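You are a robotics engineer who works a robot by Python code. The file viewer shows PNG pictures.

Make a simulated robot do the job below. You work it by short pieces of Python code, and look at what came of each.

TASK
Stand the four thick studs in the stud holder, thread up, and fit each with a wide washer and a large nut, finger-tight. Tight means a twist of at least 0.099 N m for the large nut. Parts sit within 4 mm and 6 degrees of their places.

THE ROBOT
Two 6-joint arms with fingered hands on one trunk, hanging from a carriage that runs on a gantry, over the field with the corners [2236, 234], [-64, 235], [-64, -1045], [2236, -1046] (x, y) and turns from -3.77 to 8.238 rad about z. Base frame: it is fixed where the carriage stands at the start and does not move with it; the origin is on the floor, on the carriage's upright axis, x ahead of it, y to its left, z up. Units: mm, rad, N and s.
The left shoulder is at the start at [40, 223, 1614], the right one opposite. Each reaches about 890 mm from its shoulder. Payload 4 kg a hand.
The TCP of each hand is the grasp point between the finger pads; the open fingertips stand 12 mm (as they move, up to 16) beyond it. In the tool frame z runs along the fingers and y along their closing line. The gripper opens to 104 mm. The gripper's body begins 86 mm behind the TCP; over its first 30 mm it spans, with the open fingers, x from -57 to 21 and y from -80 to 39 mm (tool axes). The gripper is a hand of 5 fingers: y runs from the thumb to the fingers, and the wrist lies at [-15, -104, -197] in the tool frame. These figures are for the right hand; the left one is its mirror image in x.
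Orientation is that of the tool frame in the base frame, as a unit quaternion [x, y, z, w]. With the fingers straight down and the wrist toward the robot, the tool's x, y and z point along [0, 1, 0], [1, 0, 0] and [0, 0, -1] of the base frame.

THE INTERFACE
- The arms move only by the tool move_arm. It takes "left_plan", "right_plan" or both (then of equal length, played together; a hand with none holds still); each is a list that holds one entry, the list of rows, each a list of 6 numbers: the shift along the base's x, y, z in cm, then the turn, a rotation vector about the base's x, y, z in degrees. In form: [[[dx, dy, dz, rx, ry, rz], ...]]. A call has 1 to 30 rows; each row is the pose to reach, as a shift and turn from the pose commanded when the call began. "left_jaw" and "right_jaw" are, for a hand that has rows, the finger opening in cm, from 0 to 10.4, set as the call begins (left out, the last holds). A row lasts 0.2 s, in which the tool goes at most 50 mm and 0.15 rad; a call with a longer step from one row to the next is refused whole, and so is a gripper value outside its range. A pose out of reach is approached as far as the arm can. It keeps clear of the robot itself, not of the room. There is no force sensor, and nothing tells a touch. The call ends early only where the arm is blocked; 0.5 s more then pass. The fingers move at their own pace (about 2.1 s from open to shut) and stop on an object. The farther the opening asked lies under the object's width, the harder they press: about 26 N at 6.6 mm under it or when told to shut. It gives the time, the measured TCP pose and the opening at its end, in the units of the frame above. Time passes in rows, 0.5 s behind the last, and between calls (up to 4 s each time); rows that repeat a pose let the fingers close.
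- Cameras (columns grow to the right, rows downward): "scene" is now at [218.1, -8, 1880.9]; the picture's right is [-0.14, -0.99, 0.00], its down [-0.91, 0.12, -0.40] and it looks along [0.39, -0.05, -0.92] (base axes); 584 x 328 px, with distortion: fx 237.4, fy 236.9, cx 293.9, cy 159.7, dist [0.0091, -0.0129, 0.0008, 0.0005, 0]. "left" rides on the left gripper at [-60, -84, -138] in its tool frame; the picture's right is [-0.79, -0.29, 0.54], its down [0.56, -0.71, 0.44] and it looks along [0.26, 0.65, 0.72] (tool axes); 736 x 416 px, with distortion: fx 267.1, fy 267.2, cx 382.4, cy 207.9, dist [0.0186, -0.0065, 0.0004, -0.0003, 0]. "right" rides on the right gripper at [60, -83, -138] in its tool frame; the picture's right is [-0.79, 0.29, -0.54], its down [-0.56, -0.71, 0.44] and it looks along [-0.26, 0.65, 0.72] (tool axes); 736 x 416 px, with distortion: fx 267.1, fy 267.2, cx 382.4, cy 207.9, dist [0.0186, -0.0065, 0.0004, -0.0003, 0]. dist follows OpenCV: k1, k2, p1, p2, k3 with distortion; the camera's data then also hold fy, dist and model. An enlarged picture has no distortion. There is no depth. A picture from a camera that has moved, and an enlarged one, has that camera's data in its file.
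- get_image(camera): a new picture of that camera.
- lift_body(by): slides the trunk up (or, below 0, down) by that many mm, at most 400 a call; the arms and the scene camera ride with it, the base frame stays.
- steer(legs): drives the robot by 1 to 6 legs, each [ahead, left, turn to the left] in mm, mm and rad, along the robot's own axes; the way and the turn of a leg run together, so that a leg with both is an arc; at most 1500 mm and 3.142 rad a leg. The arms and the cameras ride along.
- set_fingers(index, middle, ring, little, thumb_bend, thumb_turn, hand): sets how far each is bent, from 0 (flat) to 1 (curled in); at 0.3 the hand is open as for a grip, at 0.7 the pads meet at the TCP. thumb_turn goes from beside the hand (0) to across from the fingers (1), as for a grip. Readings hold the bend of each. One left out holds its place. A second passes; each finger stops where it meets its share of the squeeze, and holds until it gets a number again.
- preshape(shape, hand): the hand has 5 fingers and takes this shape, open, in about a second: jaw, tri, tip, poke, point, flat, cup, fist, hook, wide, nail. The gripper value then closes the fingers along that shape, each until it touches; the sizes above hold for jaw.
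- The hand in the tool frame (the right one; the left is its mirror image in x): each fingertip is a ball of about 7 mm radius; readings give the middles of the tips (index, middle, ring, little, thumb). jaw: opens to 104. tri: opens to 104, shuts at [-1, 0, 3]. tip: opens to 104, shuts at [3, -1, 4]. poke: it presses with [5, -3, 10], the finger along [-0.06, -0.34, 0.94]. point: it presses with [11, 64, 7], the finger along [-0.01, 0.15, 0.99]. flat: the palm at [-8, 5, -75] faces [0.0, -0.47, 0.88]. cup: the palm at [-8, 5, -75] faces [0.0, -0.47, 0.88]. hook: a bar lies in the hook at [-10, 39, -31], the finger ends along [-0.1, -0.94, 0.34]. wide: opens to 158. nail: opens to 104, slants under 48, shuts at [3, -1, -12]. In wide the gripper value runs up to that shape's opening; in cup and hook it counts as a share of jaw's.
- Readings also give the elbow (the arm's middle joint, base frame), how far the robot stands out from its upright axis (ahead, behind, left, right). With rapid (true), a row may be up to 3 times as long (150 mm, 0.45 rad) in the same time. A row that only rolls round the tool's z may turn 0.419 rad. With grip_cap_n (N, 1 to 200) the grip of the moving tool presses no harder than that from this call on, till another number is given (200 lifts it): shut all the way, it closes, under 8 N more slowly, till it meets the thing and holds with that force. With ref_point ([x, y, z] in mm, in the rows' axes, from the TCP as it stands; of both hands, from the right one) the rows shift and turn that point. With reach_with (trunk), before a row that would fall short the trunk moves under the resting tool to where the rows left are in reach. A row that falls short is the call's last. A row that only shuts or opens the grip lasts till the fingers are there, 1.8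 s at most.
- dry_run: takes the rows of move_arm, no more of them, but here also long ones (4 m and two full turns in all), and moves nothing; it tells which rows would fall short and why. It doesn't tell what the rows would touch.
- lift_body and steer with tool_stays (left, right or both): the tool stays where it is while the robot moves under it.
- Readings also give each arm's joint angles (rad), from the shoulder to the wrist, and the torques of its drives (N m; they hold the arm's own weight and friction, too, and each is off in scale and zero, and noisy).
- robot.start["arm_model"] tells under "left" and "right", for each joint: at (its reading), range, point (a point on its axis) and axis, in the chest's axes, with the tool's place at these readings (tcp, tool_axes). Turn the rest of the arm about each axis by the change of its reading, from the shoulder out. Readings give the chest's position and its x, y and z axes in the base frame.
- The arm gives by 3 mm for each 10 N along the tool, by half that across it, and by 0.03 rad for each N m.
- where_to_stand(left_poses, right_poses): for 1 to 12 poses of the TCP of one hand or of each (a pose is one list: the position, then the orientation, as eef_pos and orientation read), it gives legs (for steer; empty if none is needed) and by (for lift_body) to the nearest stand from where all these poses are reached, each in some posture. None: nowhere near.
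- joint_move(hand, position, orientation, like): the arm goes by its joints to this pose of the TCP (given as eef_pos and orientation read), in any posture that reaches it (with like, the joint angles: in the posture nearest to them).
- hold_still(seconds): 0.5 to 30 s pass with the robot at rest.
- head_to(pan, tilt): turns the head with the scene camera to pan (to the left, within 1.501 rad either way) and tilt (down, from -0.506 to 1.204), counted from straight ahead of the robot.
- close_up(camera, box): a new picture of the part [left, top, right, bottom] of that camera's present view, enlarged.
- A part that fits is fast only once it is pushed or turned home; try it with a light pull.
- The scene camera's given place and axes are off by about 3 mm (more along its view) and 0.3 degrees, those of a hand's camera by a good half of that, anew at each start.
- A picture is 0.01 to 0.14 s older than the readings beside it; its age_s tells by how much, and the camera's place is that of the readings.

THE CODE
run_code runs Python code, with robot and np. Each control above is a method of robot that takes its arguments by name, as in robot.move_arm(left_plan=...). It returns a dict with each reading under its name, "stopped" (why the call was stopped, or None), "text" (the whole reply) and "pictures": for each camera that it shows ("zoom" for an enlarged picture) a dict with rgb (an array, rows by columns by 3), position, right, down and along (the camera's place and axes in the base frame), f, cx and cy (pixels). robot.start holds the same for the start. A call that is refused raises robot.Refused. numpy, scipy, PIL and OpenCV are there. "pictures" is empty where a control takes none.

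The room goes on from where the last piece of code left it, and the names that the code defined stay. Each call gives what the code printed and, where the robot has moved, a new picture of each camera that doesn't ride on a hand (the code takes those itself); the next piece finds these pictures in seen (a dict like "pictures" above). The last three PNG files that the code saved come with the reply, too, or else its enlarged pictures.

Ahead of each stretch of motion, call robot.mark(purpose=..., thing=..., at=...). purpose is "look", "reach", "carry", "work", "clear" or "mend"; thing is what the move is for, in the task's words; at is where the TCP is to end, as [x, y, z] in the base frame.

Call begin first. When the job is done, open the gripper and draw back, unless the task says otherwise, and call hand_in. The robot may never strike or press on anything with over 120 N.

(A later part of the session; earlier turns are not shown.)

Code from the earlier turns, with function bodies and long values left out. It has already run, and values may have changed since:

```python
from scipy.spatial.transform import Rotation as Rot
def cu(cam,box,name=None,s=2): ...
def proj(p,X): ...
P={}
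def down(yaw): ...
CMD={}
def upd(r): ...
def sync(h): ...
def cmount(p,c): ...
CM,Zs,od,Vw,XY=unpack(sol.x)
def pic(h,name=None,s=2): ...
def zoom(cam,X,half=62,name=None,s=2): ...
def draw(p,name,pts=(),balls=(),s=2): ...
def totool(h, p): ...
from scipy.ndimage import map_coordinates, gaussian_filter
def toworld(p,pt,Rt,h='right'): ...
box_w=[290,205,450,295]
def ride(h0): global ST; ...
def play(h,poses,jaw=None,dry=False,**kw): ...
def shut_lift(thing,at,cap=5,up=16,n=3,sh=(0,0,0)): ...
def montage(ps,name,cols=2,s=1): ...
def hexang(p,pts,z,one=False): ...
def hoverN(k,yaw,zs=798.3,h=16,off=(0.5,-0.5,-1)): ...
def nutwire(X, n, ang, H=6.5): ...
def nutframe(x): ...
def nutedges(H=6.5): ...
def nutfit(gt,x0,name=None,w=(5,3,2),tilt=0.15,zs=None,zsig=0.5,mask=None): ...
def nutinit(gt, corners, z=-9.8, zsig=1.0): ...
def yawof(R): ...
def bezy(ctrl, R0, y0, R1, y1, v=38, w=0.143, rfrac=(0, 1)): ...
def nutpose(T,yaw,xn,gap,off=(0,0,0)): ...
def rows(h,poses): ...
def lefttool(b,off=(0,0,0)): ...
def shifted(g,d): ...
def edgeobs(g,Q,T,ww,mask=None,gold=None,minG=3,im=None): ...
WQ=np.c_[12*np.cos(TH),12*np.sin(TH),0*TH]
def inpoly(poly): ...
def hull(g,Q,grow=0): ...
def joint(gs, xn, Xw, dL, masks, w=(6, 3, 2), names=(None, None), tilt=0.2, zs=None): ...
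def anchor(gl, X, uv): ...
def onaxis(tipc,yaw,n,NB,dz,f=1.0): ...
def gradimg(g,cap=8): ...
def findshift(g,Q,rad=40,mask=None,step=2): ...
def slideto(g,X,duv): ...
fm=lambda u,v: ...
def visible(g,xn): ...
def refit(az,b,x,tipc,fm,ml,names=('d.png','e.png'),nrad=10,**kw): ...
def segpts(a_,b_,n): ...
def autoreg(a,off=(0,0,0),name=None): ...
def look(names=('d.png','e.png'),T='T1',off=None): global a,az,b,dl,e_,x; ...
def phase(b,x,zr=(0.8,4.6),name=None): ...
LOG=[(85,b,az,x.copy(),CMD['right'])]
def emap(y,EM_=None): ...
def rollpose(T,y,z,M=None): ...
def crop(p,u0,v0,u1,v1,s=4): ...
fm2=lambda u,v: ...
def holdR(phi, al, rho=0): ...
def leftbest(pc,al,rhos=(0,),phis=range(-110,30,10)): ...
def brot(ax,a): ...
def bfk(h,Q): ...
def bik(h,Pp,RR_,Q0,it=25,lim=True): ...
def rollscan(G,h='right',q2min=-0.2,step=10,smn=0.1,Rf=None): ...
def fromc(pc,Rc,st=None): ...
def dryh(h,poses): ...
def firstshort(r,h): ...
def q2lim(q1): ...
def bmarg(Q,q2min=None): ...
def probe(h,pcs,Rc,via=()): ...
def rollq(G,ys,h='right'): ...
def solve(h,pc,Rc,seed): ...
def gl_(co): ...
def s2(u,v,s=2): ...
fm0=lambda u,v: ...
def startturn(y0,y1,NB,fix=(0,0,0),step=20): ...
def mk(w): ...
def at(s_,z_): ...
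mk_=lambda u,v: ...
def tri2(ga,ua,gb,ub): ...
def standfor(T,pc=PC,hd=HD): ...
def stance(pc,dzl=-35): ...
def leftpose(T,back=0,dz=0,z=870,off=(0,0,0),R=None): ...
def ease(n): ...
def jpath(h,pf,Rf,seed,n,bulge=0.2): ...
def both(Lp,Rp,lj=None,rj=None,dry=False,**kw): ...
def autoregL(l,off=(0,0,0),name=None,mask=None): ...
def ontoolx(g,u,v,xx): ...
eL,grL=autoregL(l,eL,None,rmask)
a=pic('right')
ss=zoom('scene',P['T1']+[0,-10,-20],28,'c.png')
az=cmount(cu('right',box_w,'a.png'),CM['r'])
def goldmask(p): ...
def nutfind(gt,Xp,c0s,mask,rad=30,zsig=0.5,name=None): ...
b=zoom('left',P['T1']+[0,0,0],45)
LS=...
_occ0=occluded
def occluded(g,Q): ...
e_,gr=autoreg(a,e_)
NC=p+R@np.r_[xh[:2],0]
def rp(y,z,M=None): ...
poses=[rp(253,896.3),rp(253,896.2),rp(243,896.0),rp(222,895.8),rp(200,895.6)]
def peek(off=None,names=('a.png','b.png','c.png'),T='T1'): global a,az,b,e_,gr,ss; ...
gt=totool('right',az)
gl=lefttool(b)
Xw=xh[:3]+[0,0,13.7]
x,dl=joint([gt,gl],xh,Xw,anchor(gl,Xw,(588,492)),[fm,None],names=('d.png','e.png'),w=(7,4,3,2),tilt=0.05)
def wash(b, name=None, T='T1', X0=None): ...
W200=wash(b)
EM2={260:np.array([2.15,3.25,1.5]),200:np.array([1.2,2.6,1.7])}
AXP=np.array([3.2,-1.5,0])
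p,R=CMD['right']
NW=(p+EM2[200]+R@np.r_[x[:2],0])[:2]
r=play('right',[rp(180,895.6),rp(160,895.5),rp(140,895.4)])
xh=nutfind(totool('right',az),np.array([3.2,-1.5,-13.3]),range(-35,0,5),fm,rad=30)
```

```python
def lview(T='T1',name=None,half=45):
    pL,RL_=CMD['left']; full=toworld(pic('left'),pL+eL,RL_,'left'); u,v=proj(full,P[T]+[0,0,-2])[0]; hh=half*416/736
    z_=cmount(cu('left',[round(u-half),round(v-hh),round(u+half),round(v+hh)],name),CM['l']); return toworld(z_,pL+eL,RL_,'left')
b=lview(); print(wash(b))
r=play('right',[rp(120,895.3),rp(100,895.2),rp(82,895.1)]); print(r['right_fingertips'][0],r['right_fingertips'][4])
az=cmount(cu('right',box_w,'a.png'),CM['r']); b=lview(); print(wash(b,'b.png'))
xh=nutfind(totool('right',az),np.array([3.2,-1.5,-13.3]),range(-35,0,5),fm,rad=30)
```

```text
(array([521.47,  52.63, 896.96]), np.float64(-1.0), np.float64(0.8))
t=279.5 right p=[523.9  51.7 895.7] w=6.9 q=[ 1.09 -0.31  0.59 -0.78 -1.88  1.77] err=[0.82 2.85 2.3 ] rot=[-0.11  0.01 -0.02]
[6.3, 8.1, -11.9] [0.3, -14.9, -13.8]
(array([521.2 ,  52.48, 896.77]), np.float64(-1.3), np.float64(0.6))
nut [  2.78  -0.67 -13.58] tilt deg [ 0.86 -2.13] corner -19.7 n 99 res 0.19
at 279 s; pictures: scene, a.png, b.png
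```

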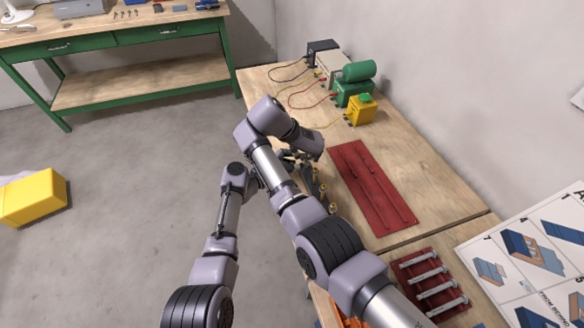

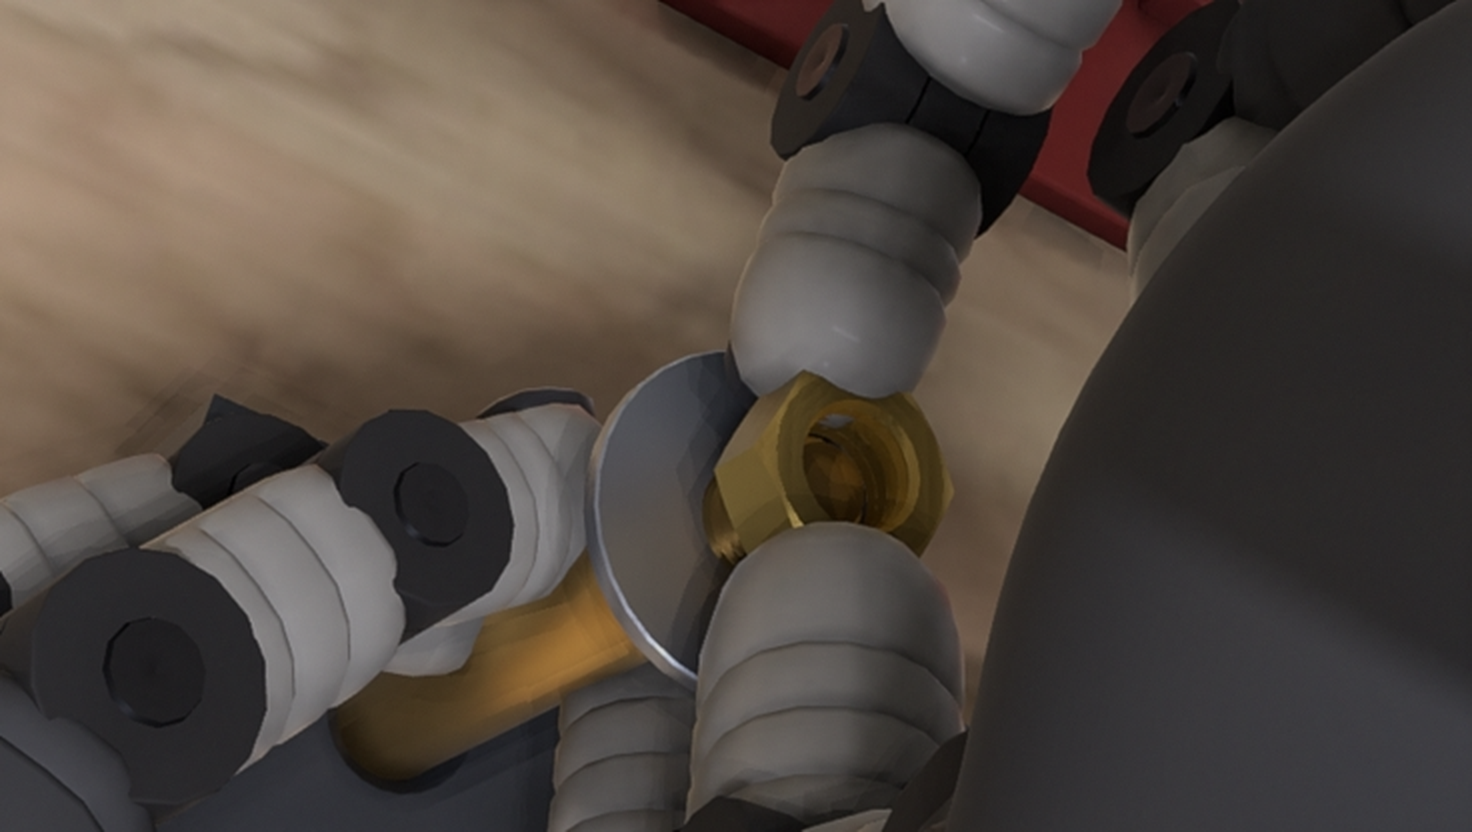

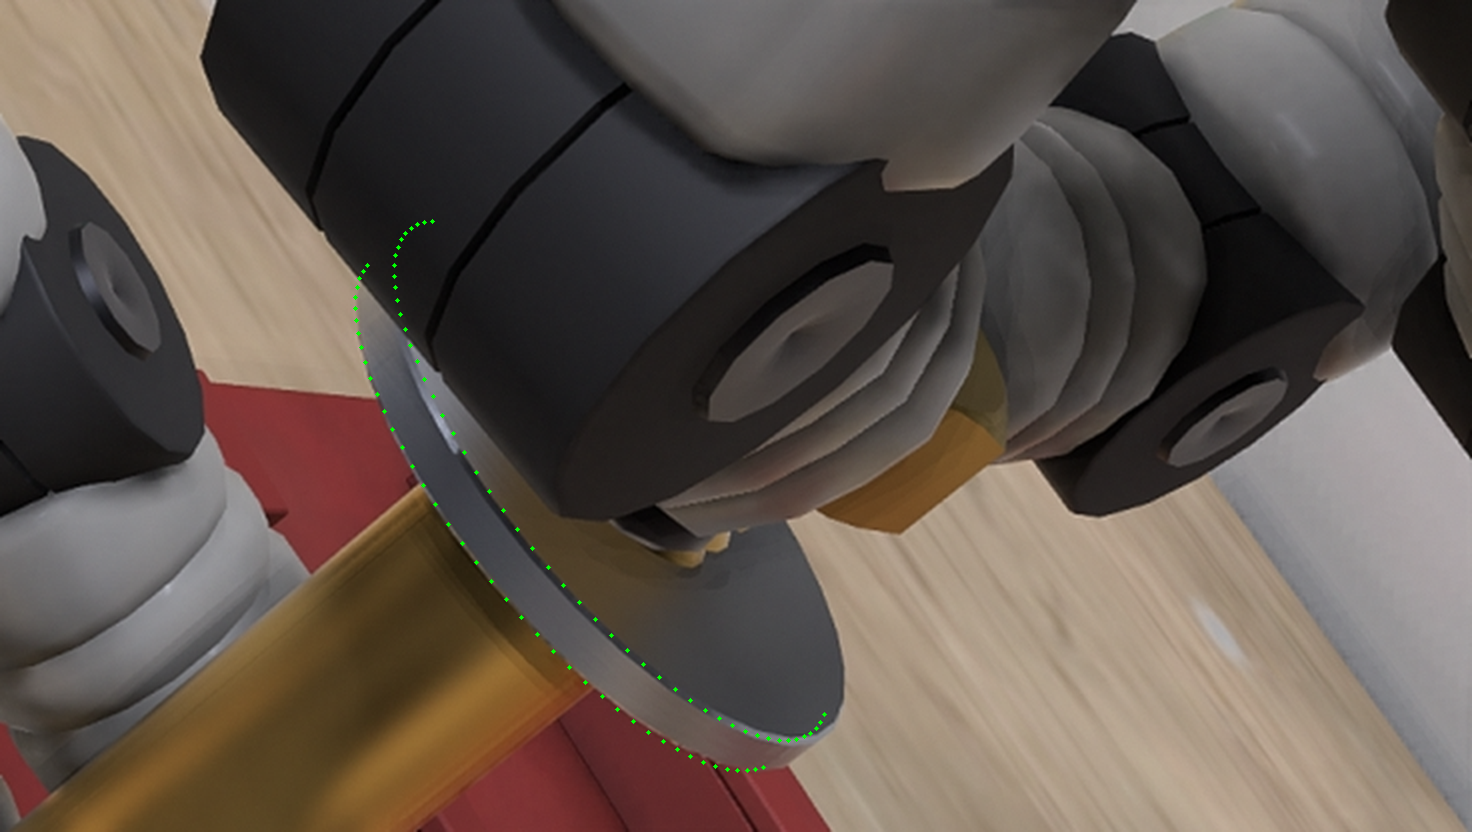

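```python
def gapof(b,T='T1',name=None):
    X,aa,bb=wash(b,None,T); e=X-b['position']; hz=np.cross(e,[0,0,1]); hz/=np.linalg.norm(hz); zz=np.arange(-1,16,0.05); out=[]
    im=gaussian_filter(b['rgb'].astype(float),(1,1,0)); sat=(im[...,0]-im[...,2])/(im[...,0]+1)
    for off in(6.0,6.4):
        uv=proj(b,X+off*hz+zz[:,None]*[0,0,1]); g_=map_coordinates(sat,[uv[:,1],uv[:,0]],order=1)>0.47
        d=np.diff(np.r_[0,g_.astype(int),0]); s0,s1=np.where(d==1)[0],np.where(d==-1)[0]
        if len(s0): k=np.argmax(s1-s0); out.append((round(zz[s0[k]],1),round(zz[min(s1[k],len(zz)-1)],1)))
    if name: draw(b,name,pts=[X+6.2*hz+[0,0,z_] for z_ in range(0,15)]+list(X+WQ[::3]))
    return [tuple(map(float,o)) for o in out],float(aa),float(bb)
print(gapof(b))
def rp(y,z,ax=None): R=down(y); return np.r_[NW,z]-R@(AXP if ax is None else ax)-emap(y,EM2),R
AXP=np.array([3.1,-1.1,0]); AXO=np.array([3.3,0.2,0]); YS,YE=262,82; ZW=895.3
def qplay(poses,**kw):
    a_={'right_plan':[rows('right',poses)]}
    if 'jaw' in kw: a_['right_jaw']=kw.pop('jaw')/10
    r=upd(robot.move_arm(**a_,**kw)); CMD['right']=poses[-1]
    if 'out of reach' in r['text'] or r.get('stopped'): print('!!',r['text'][:300]); sync('right'); r['short']=True
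    return r
def back(y1=None,z=None):
    y1=y1 or YS; z=z or ZW; p0,R0=CMD['right']; y0=yawof(R0)%360; n=int(np.ceil((y1-y0)/23))
    poses=[(p0,R0)]+[rp(y0+(y1-y0)*k/n,z+(0.5 if k<n else 0.2),AXO if k<n else AXP) for k in range(1,n+1)]
    return qplay(poses,jaw=24)
def stroke(y0=None,y1=None,z=None,cap=9,dz=0.6):
    y1=y1 or YE; z=z or ZW; p0,R0=CMD['right']; yn=yawof(R0)%360; poses=[(p0,R0)] if y0 is None else [rp(y0,z+0.2)]*2; y0=y0 or yn; n=int(np.ceil((y0-y1)/23))
    poses+=[rp(y0+(y1-y0)*k/n,z-dz*k/n) for k in range(1,n+1)]
    return qplay(poses,jaw=0,grip_cap_n=cap)
def nutnow(ztop,mask,name=None,c0s=range(-45,15,6)):
    global az
    az=cmount(cu('right',box_w),CM['r']); p,R=CMD['right']; y=yawof(R)%360
    return nutfind(totool('right',az),np.array([3.1,-1.1,p[2]+emap(y,EM2)[2]-ztop]),c0s,mask,rad=50,name=name)
ZT=909.5
r=back(); print(r['t'],r['right_gripper_width']); xh=nutnow(ZT,fm2,'a.png'); b=lview(); print(gapof(b,name='b.png'))
```

```text
([(5.5, 7.4), (5.8, 12.6)], -1.3, 0.6)
Traceback (most recent call last):
  File "code260", line 32, in <module>
    r=back(); print(r['t'],r['right_gripper_width']); xh=nutnow(ZT,fm2,'a.png'); b=lview(); print(gapof(b,name='b.png'))
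  File "code260", line 22, in back
    return qplay(poses,jaw=24)
  File "code260", line 16, in qplay
    r=upd(robot.move_arm(**a_,**kw)); CMD['right']=poses[-1]
          ~~~~~~~~~~~~~~^^^^^^^^^^^
Refused: row 9 steps farther than a row can; nothing moved
at 279 s; pictures: scene
```

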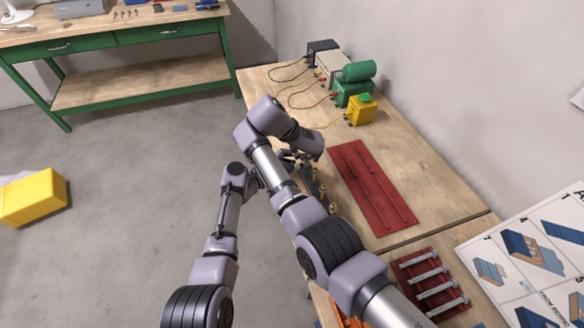

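```python
def steps(poses): ps=np.array([CMD['right'][0]]+[p_ for p_,_ in poses]); return np.linalg.norm(np.diff(ps,axis=0),axis=1).round(2)
print(steps([rp(82+22.5*k,ZW+(0.5 if k<8 else 0.2),AXO if k<8 else AXP) for k in range(1,9)]))
def backposes(y1=None,z=None):
    y1=y1 or YS; z=z or ZW; p0,R0=CMD['right']; y0=yawof(R0)%360; n=int(np.ceil((y1-y0)/23)); z0=p0[2]+emap(y0,EM2)[2]
    return [(p0,R0)]+[rp(y0+(y1-y0)*k/n,z0+(z+0.2-z0)*min(1,k/3),AXP+(AXO-AXP)*min(1,k/2,(n-k)/4)) for k in range(1,n+1)]
def back(y1=None,z=None): return qplay(backposes(y1,z),jaw=24)
print(steps(backposes()))
r=back(); print(r['t'],r['right_gripper_width']); xh=nutnow(ZT,fm2,'a.png'); b=lview(); print(gapof(b,name='b.png'))
```

```text
[0.82 1.29 1.29 1.29 1.29 1.61 1.72 2.85]
[0.   0.46 0.65 1.3  1.29 1.6  1.91 1.99 1.86]
282.6 24.5
nut [  5.23  -1.94 -13.53] tilt deg [-1.02  0.92] corner -22.0 n 234 res 0.2
([(5.4, 12.2), (5.6, 12.3)], -0.7, 1.4)
at 283 s; pictures: scene, a.png, b.png
```

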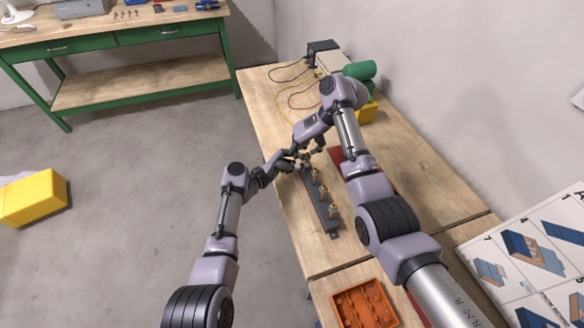

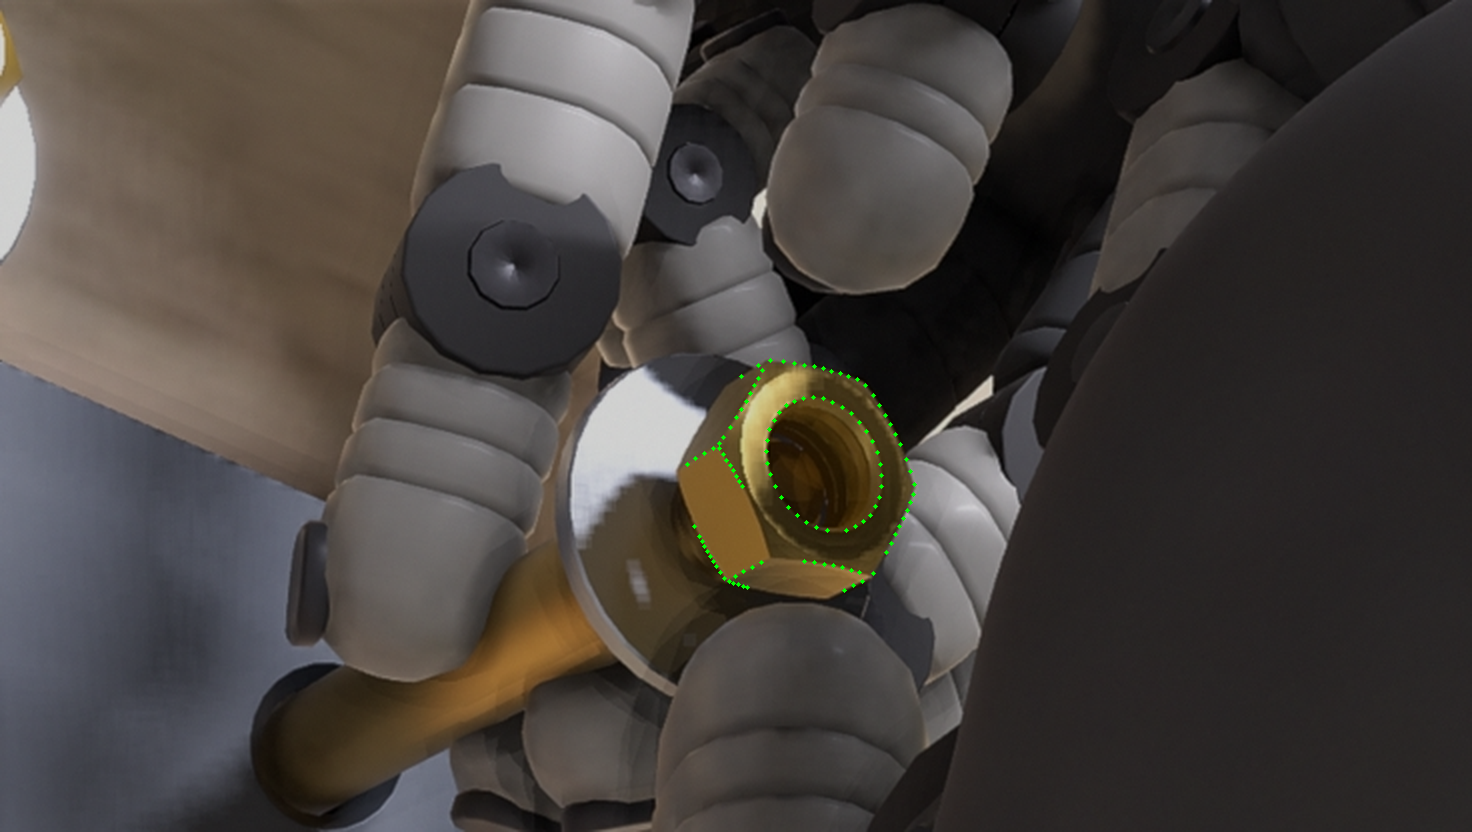

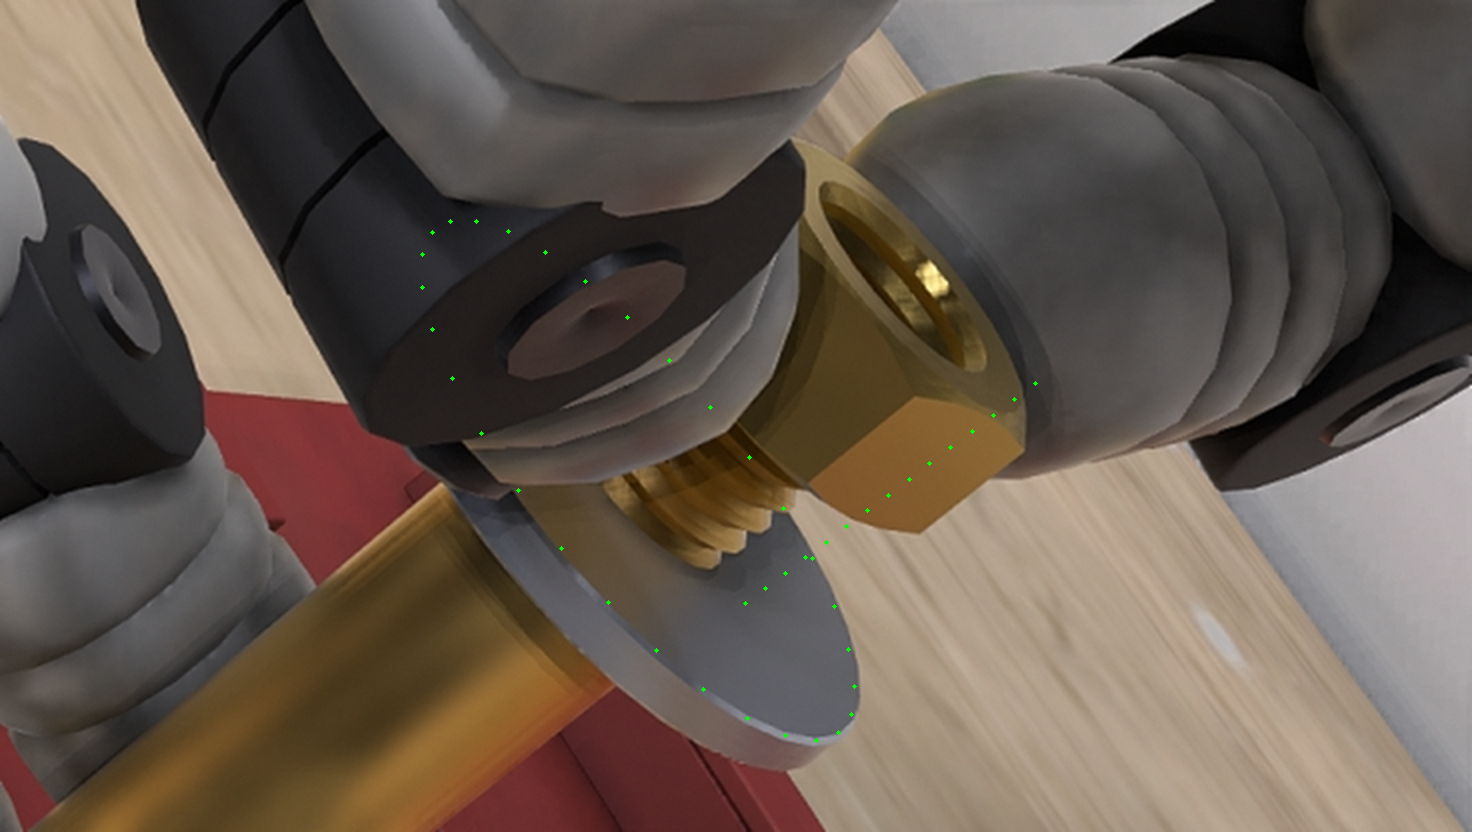

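```python
def lim(poses,m=1.93):
    out=[]; p,Rp_=CMD['right']
    for q_,R_ in poses:
        d=q_-p; n_=np.linalg.norm(d)
        if n_>m and np.linalg.norm(Rot.from_matrix(R_@Rp_.T).as_rotvec())>0.148: q_=p+d*m/n_
        out.append((q_,R_)); p,Rp_=q_,R_
    return out
_qplay=qplay
def qplay(poses,**kw): return _qplay(lim(poses),**kw)
EM2={260:np.array([0.9,2.9,1.5]),200:np.array([1.0,2.4,1.7]),82:np.array([1.0,2.2,1.5])}
def cycle(show_=False,cap=9):
    global xh,b,ZT
    r=stroke(cap=cap); ZT-=0.625; w_=r['right_gripper_width']
    if r.get('short'): return False
    xg=nutnow(ZT,fm,c0s=range(-40,0,6))
    r=back(); xh=nutnow(ZT,fm2,'a.png' if show_ else None); b=lview(); print('  t',r['t'],'w',w_,'gap',gapof(b,TT,name='b.png' if show_ else None))
    return not r.get('short') and abs(np.degrees(xh[5])+20)<10 and np.hypot(*(xh[:2]-AXP[:2]))<3.5
TT='T1'
for k in range(3):
    if not cycle(k==2): print('stop'); break
```

```text
nut [  3.13  -0.61 -14.03] tilt deg [ 1.67 -1.99] corner -25.3 n 104 res 0.18
nut [  4.4   -0.87 -13.58] tilt deg [-0.89  1.35] corner -25.8 n 244 res 0.2
  t 289.0 w 6.6 gap ([(4.8, 11.7), (5.1, 11.8)], -0.3, 1.1)
nut [  2.86  -0.41 -13.65] tilt deg [ 1.11 -2.42] corner -26.8 n 108 res 0.18
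nut [  4.88  -0.97 -12.63] tilt deg [-0.6   1.42] corner -27.9 n 247 res 0.19
  t 295.3 w 7.2 gap ([(4.3, 11.3), (4.6, 11.4)], -0.3, 0.5)
nut [  2.64  -0.44 -12.98] tilt deg [ 1.55 -2.24] corner -26.1 n 97 res 0.14
nut [  4.3   -0.5  -12.41] tilt deg [-0.74  1.51] corner -27.5 n 236 res 0.19
  t 301.6 w 7.6 gap ([(3.6, 10.7), (3.9, 10.8)], -0.3, 0.8)
at 302 s; pictures: scene, a.png, b.png
```

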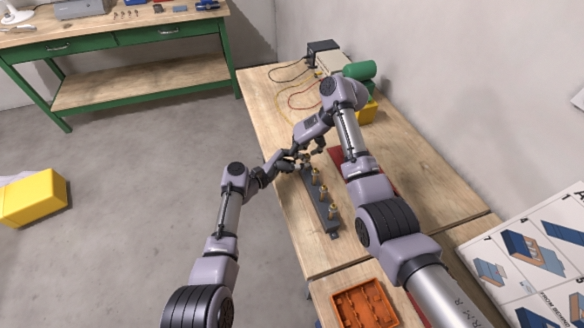

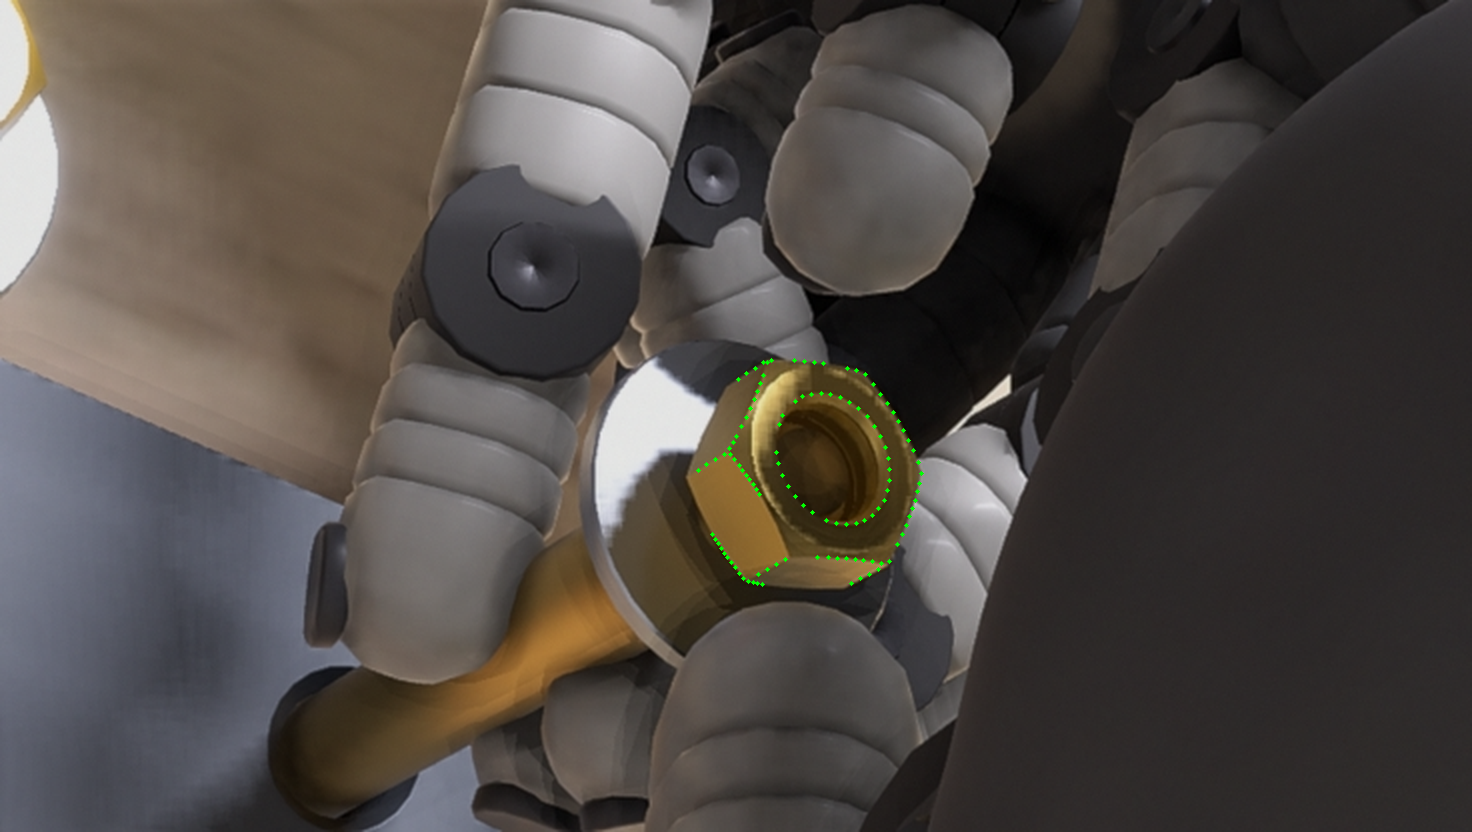

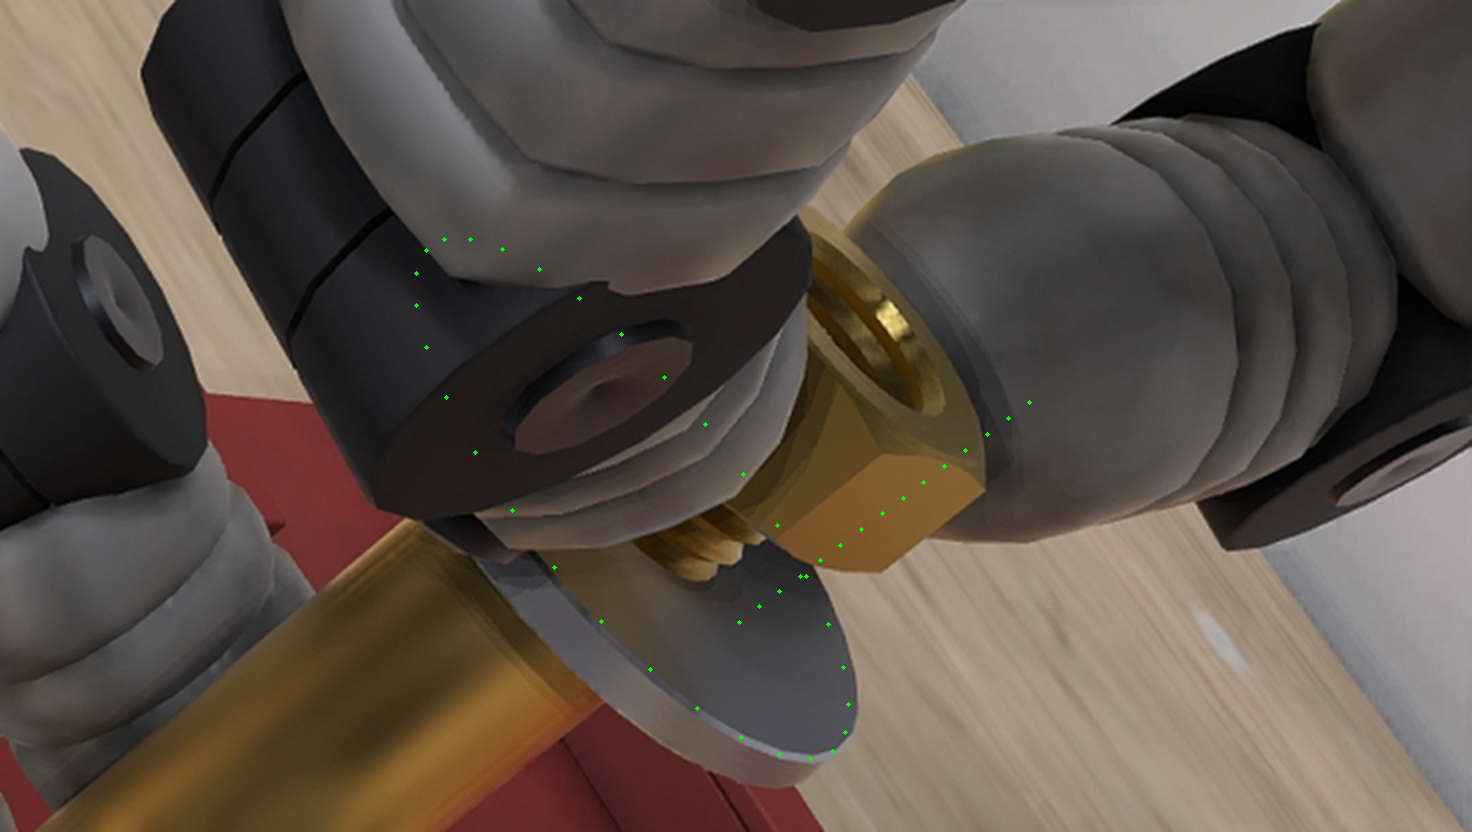

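```python
def cycle(show_=False,cap=9):
    global xh,b,ZT,GP
    r=stroke(cap=cap); ZT-=0.625; w_=r['right_gripper_width']
    if r.get('short'): return False
    xg=nutnow(ZT,fm,c0s=range(-46,0,6))
    if abs(np.degrees(xg[5])+22)>14: print('nut lags'); nutnow(ZT,fm,'a.png'); b=lview(TT,'b.png'); return False
    r=back(); xh=nutnow(ZT,fm2,'a.png' if show_ else None); b=lview(TT); GP=gapof(b,TT,name='b.png' if show_ else None); print('  t',r['t'],'w',w_,'gap',GP)
    return not r.get('short') and abs(np.degrees(xh[5])+22)<13 and np.hypot(*(xh[:2]-AXP[:2]))<3.5
ZW=895.0
for k in range(5):
    if not cycle(k==4): print('stop'); break
```

```text
nut [  2.72  -0.25 -12.47] tilt deg [ 0.25 -2.35] corner -25.5 n 102 res 0.16
nut [  3.11  -0.93 -12.94] tilt deg [0.85 1.64] corner -26.5 n 223 res 0.2
  t 308.7 w 7.1 gap ([(2.9, 10.3), (3.2, 10.2)], 0.4, 0.2)
nut [ -0.48   0.8  -12.02] tilt deg [-2.16 -2.4 ] corner -42.6 n 93 res 0.4
nut lags
nut [ -0.37   1.35 -11.86] tilt deg [-0.71  1.78] corner -44.3 n 101 res 0.53
stop
at 312 s; pictures: scene, a.png, b.png
```

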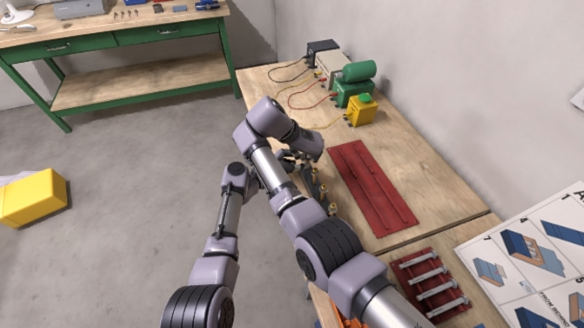

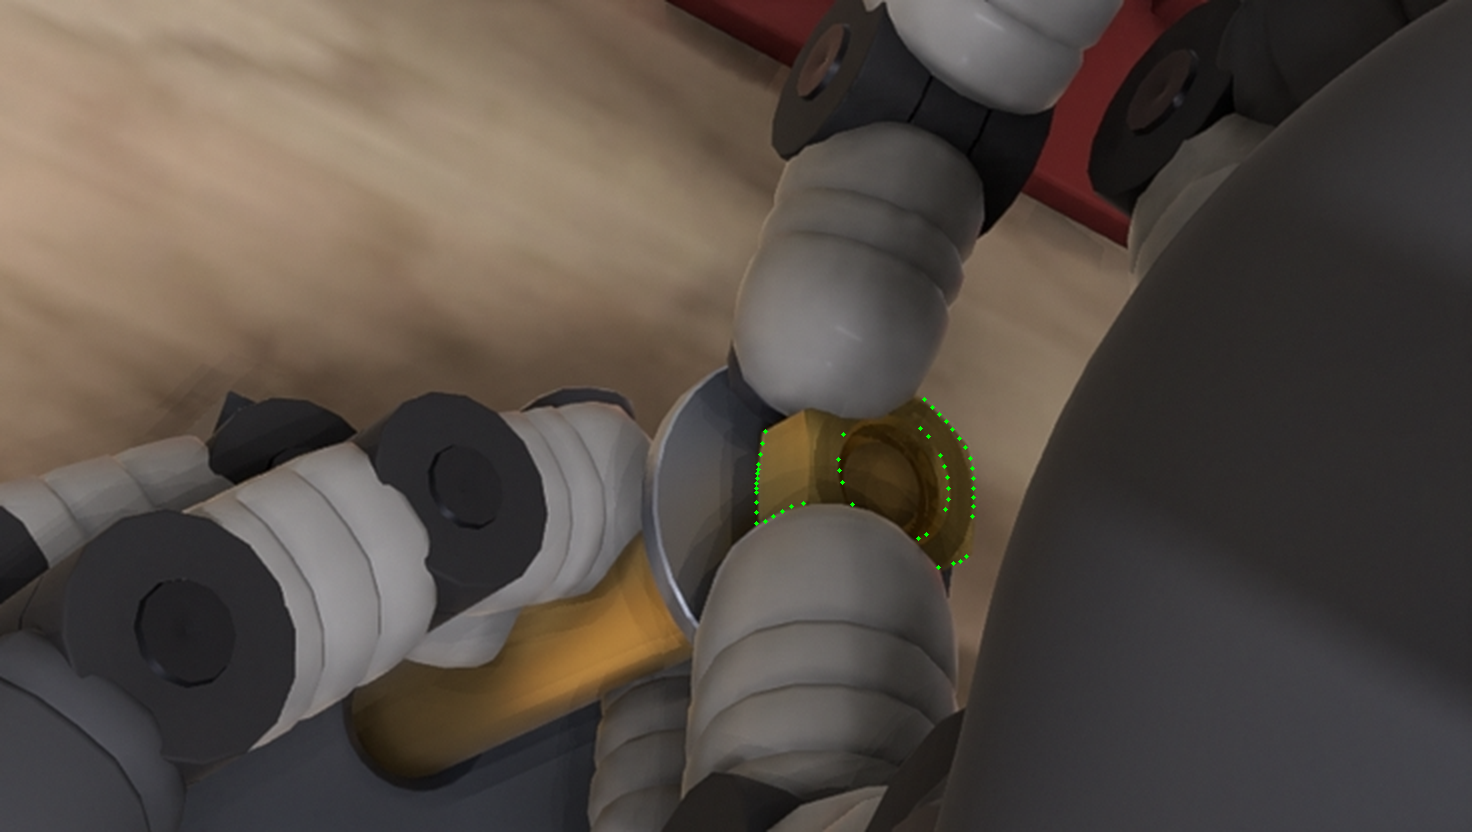

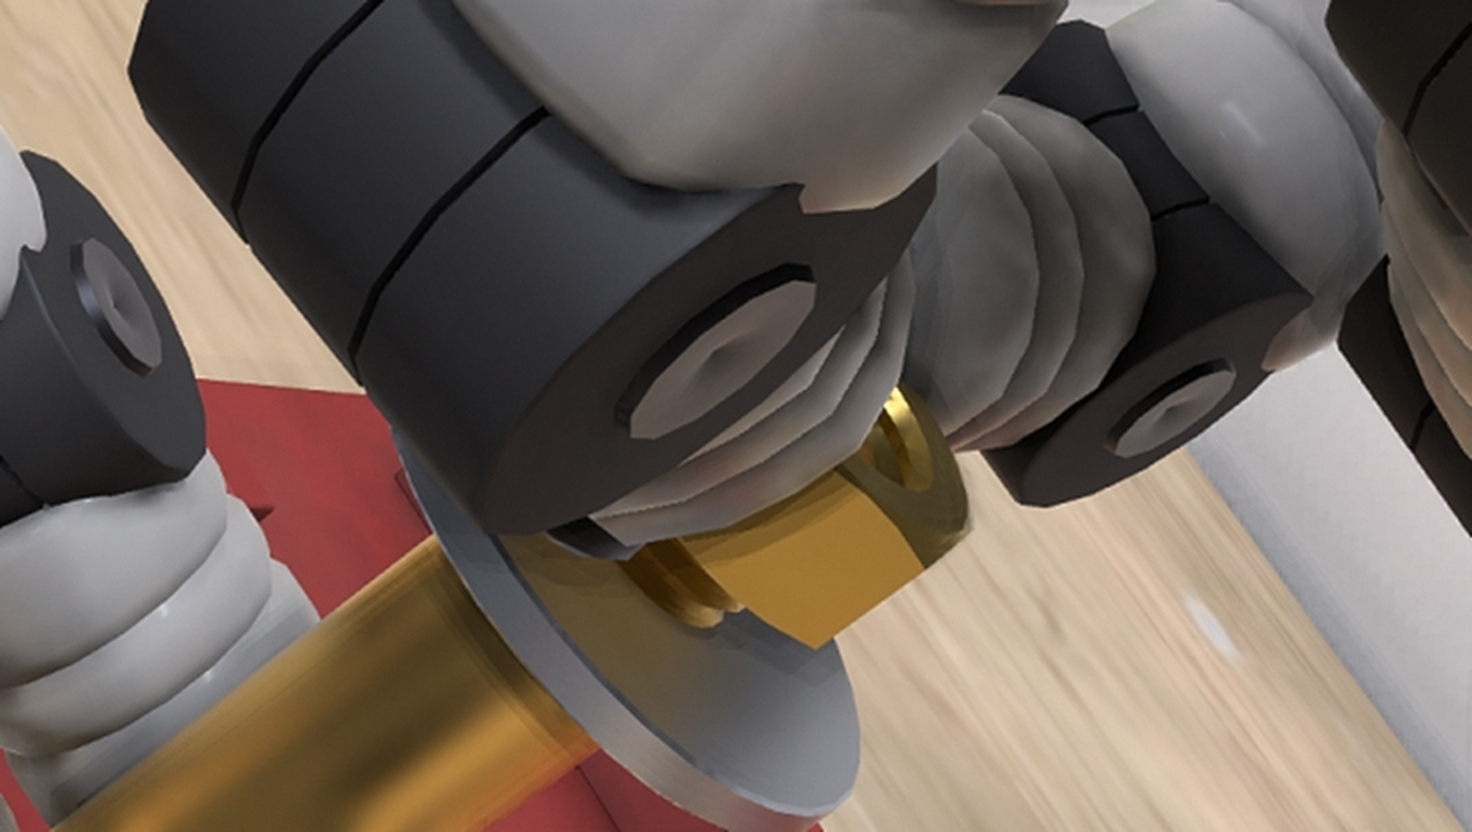

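```python
for l_ in [l_ for l_ in LOG if isinstance(l_,dict)][-16:]: print(l_['t'],l_['left_eef_pos'],l_['left_fingertips'][0],l_['left_fingertips'][1],l_['left_fingertips'][4],l_['left_joint torques'][3:],'|',l_['right_eef_pos'])
print(wash(b)); ss=zoom('scene',P['T1']+[0,-10,-25],26,'c.png'); lz=zoom('left',P['T1']+[0,0,-25],75,'b.png'); a=pic('right'); e_,gr=autoreg(a,emap(82,EM2),'a.png')
```

```text
271.6 [521.9, 49.8, 869.0] [-8.3, 24.4, 4.3] [9.8, 24.8, 3.7] [0.4, -26.5, 2.7] [7.17, 0.69, -0.03, -0.02] | [518.1, 52.1, 897.0]
273.9 [521.4, 49.5, 869.2] [-6.3, 9.9, 3.8] [10.1, 10.1, 3.2] [1.6, -8.0, 2.0] [6.59, 0.67, -0.14, -0.02] | [517.8, 52.1, 897.3]
274.7 [521.4, 49.7, 869.1] [-6.3, 9.9, 3.8] [10.1, 10.1, 3.2] [0.6, -7.9, 2.7] [6.61, 0.7, -0.19, 0.0] | [516.8, 50.2, 898.0]
277.2 [521.7, 49.6, 869.1] [-5.3, 8.4, 4.5] [10.1, 10.1, 3.2] [-0.4, -9.1, 2.7] [6.99, 0.76, 0.05, 0.07] | [516.6, 51.9, 897.1]
278.3 [521.1, 49.4, 869.2] [-5.3, 8.4, 4.5] [10.1, 10.1, 3.2] [-0.4, -9.1, 2.7] [6.91, 0.8, 0.11, 0.06] | [520.4, 53.2, 897.1]
279.5 [520.7, 49.3, 869.3] [-5.3, 8.4, 4.5] [10.1, 10.1, 3.2] [-0.4, -9.1, 2.7] [6.37, 1.14, -0.59, -0.02] | [523.9, 51.7, 895.7]
282.6 [522.1, 50.8, 868.4] [-5.3, 8.4, 4.5] [10.1, 8.7, 2.6] [-0.4, -9.1, 2.7] [6.25, 0.9, -0.51, 0.04] | [516.9, 48.4, 895.5]
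285.7 [520.0, 50.0, 868.5] [-5.3, 8.4, 4.5] [10.1, 8.7, 2.6] [-0.4, -9.1, 2.7] [5.92, 0.99, -0.91, -0.07] | [523.8, 51.6, 895.6]
289.0 [520.7, 50.6, 868.7] [-5.3, 8.4, 4.5] [10.1, 8.7, 2.6] [-0.6, -9.1, 3.0] [6.29, 1.0, -0.58, 0.0] | [517.4, 49.3, 896.3]
292.2 [521.3, 50.5, 869.5] [-5.3, 8.4, 4.5] [10.1, 8.7, 2.6] [0.4, -8.9, 2.9] [6.16, 0.95, -0.89, -0.05] | [524.0, 51.5, 895.2]
295.3 [521.6, 51.0, 869.4] [-5.3, 8.4, 4.5] [10.1, 8.7, 2.6] [0.4, -8.9, 2.9] [6.22, 0.92, -0.53, -0.03] | [516.5, 47.8, 894.8]
298.4 [521.1, 50.6, 869.5] [-5.3, 8.4, 4.5] [10.1, 8.7, 2.6] [0.4, -8.9, 2.9] [5.97, 0.98, -0.97, -0.07] | [522.0, 51.7, 895.6]
301.6 [521.5, 51.0, 869.6] [-7.1, 8.6, 3.7] [10.1, 8.7, 2.6] [-0.9, -9.1, 2.9] [6.15, 0.91, -0.76, -0.01] | [518.0, 48.0, 895.5]
305.3 [521.3, 50.8, 869.5] [-7.1, 8.6, 3.7] [10.1, 8.7, 2.6] [-0.2, -9.8, 2.8] [6.84, 0.97, -0.6, 0.04] | [523.2, 50.8, 895.0]
308.7 [521.7, 50.9, 869.9] [-5.9, 7.3, 2.6] [10.1, 8.7, 2.6] [-0.2, -9.7, 3.2] [6.95, 0.89, -0.51, 0.05] | [518.6, 47.3, 894.9]
311.6 [521.1, 50.9, 868.4] [-5.9, 7.3, 2.6] [10.1, 8.7, 2.6] [-0.2, -9.7, 3.2] [6.79, 0.86, 0.33, 0.05] | [523.2, 51.1, 894.6]
(array([523.87,  52.94, 895.92]), np.float64(1.4), np.float64(-0.3))
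true-cmd [1.11 0.92 0.68] rot [0.17 0.34 0.16] n 129 res 0.2
at 312 s; pictures: c.png, b.png, a.png
```

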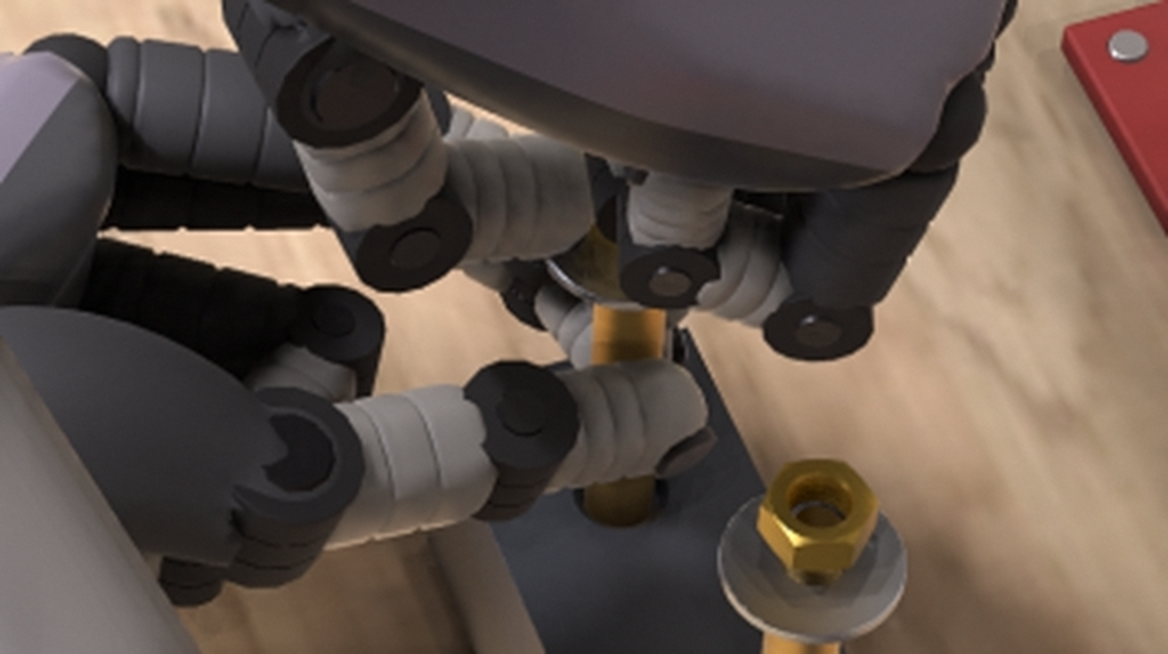

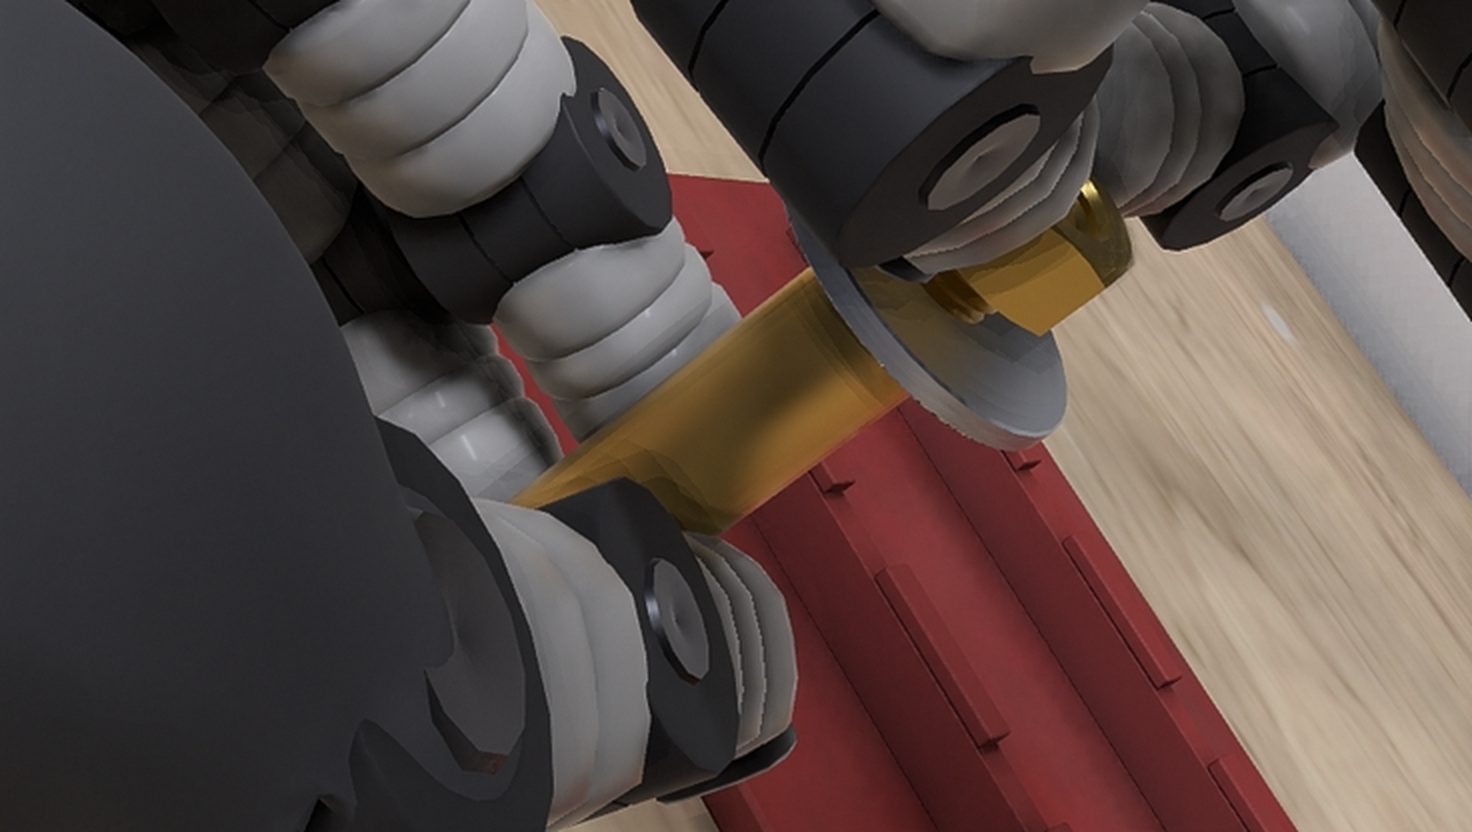

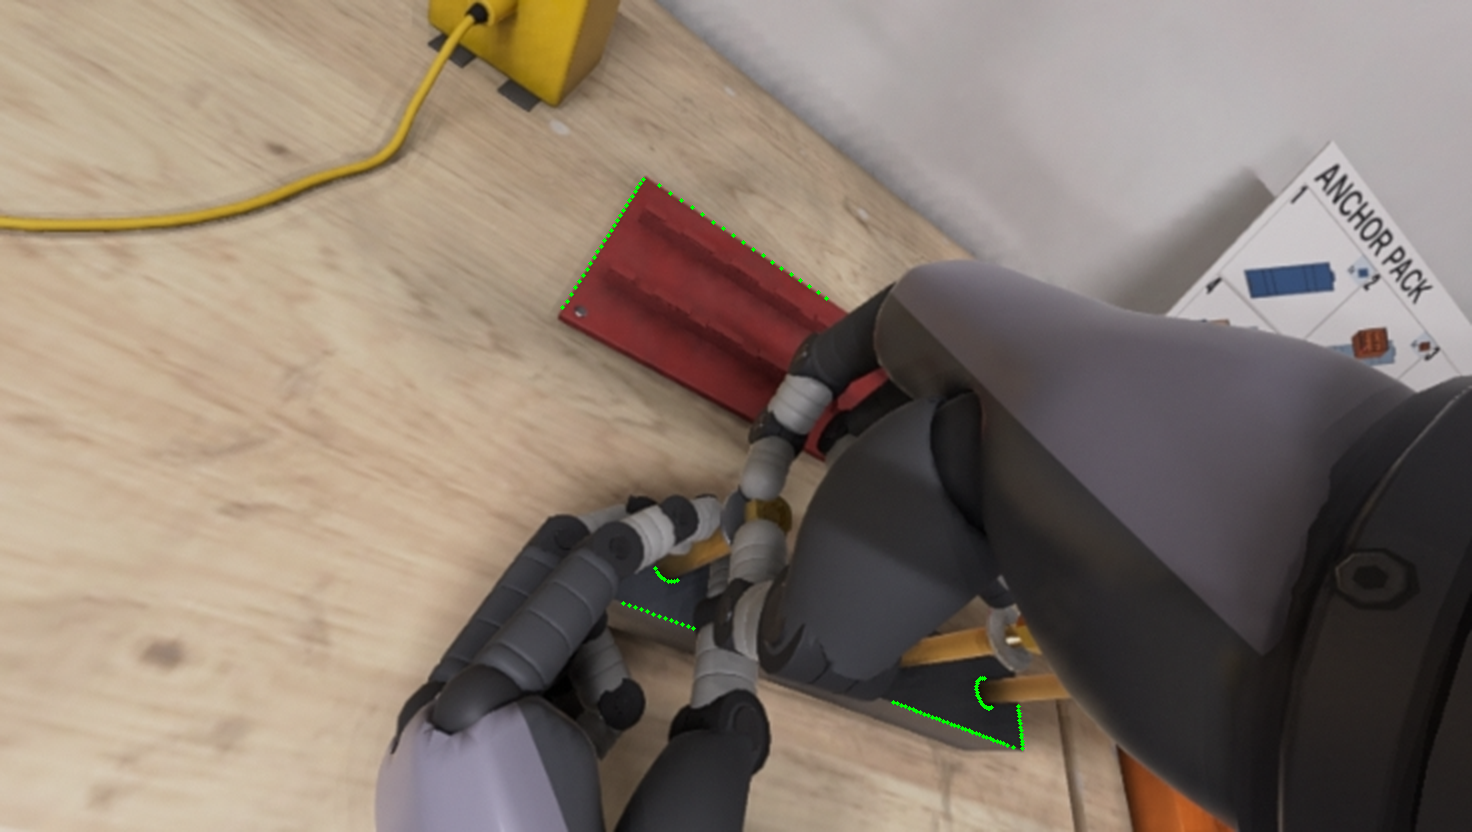

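```python
EM2={262:np.array([1.2,2.2,1.3]),200:np.array([1.0,2.2,1.5]),82:np.array([1.1,1.7,1.0])}
NW=np.array([522.8,50.2]); ZW=895.0
p0,R0=CMD['right']; poses=[(p0,R0),rp(88,ZW+0.2,AXO)]+[rp(y,ZW+0.3,AXO) for y in np.linspace(110,200,5)]+[rp(216,ZW+0.2,(AXO+AXP)/2),rp(230,ZW+0.2)]
r=qplay(poses,jaw=25); xh=nutnow(ZT,fm2,'a.png',c0s=range(-48,12,6)); b=lview(TT); print(gapof(b,TT,name='b.png')); print(r['right_eef_pos'],CMD['right'][0])
```

```text
nut [  1.75   1.6  -11.58] tilt deg [1.6  1.48] corner -20.9 n 234 res 0.18
([(2.5, 9.3), (2.7, 9.6)], 0.1, -0.1)
[520.5, 50.5, 895.2] [518.62  49.15 893.8 ]
at 315 s; pictures: scene, a.png, b.png
```

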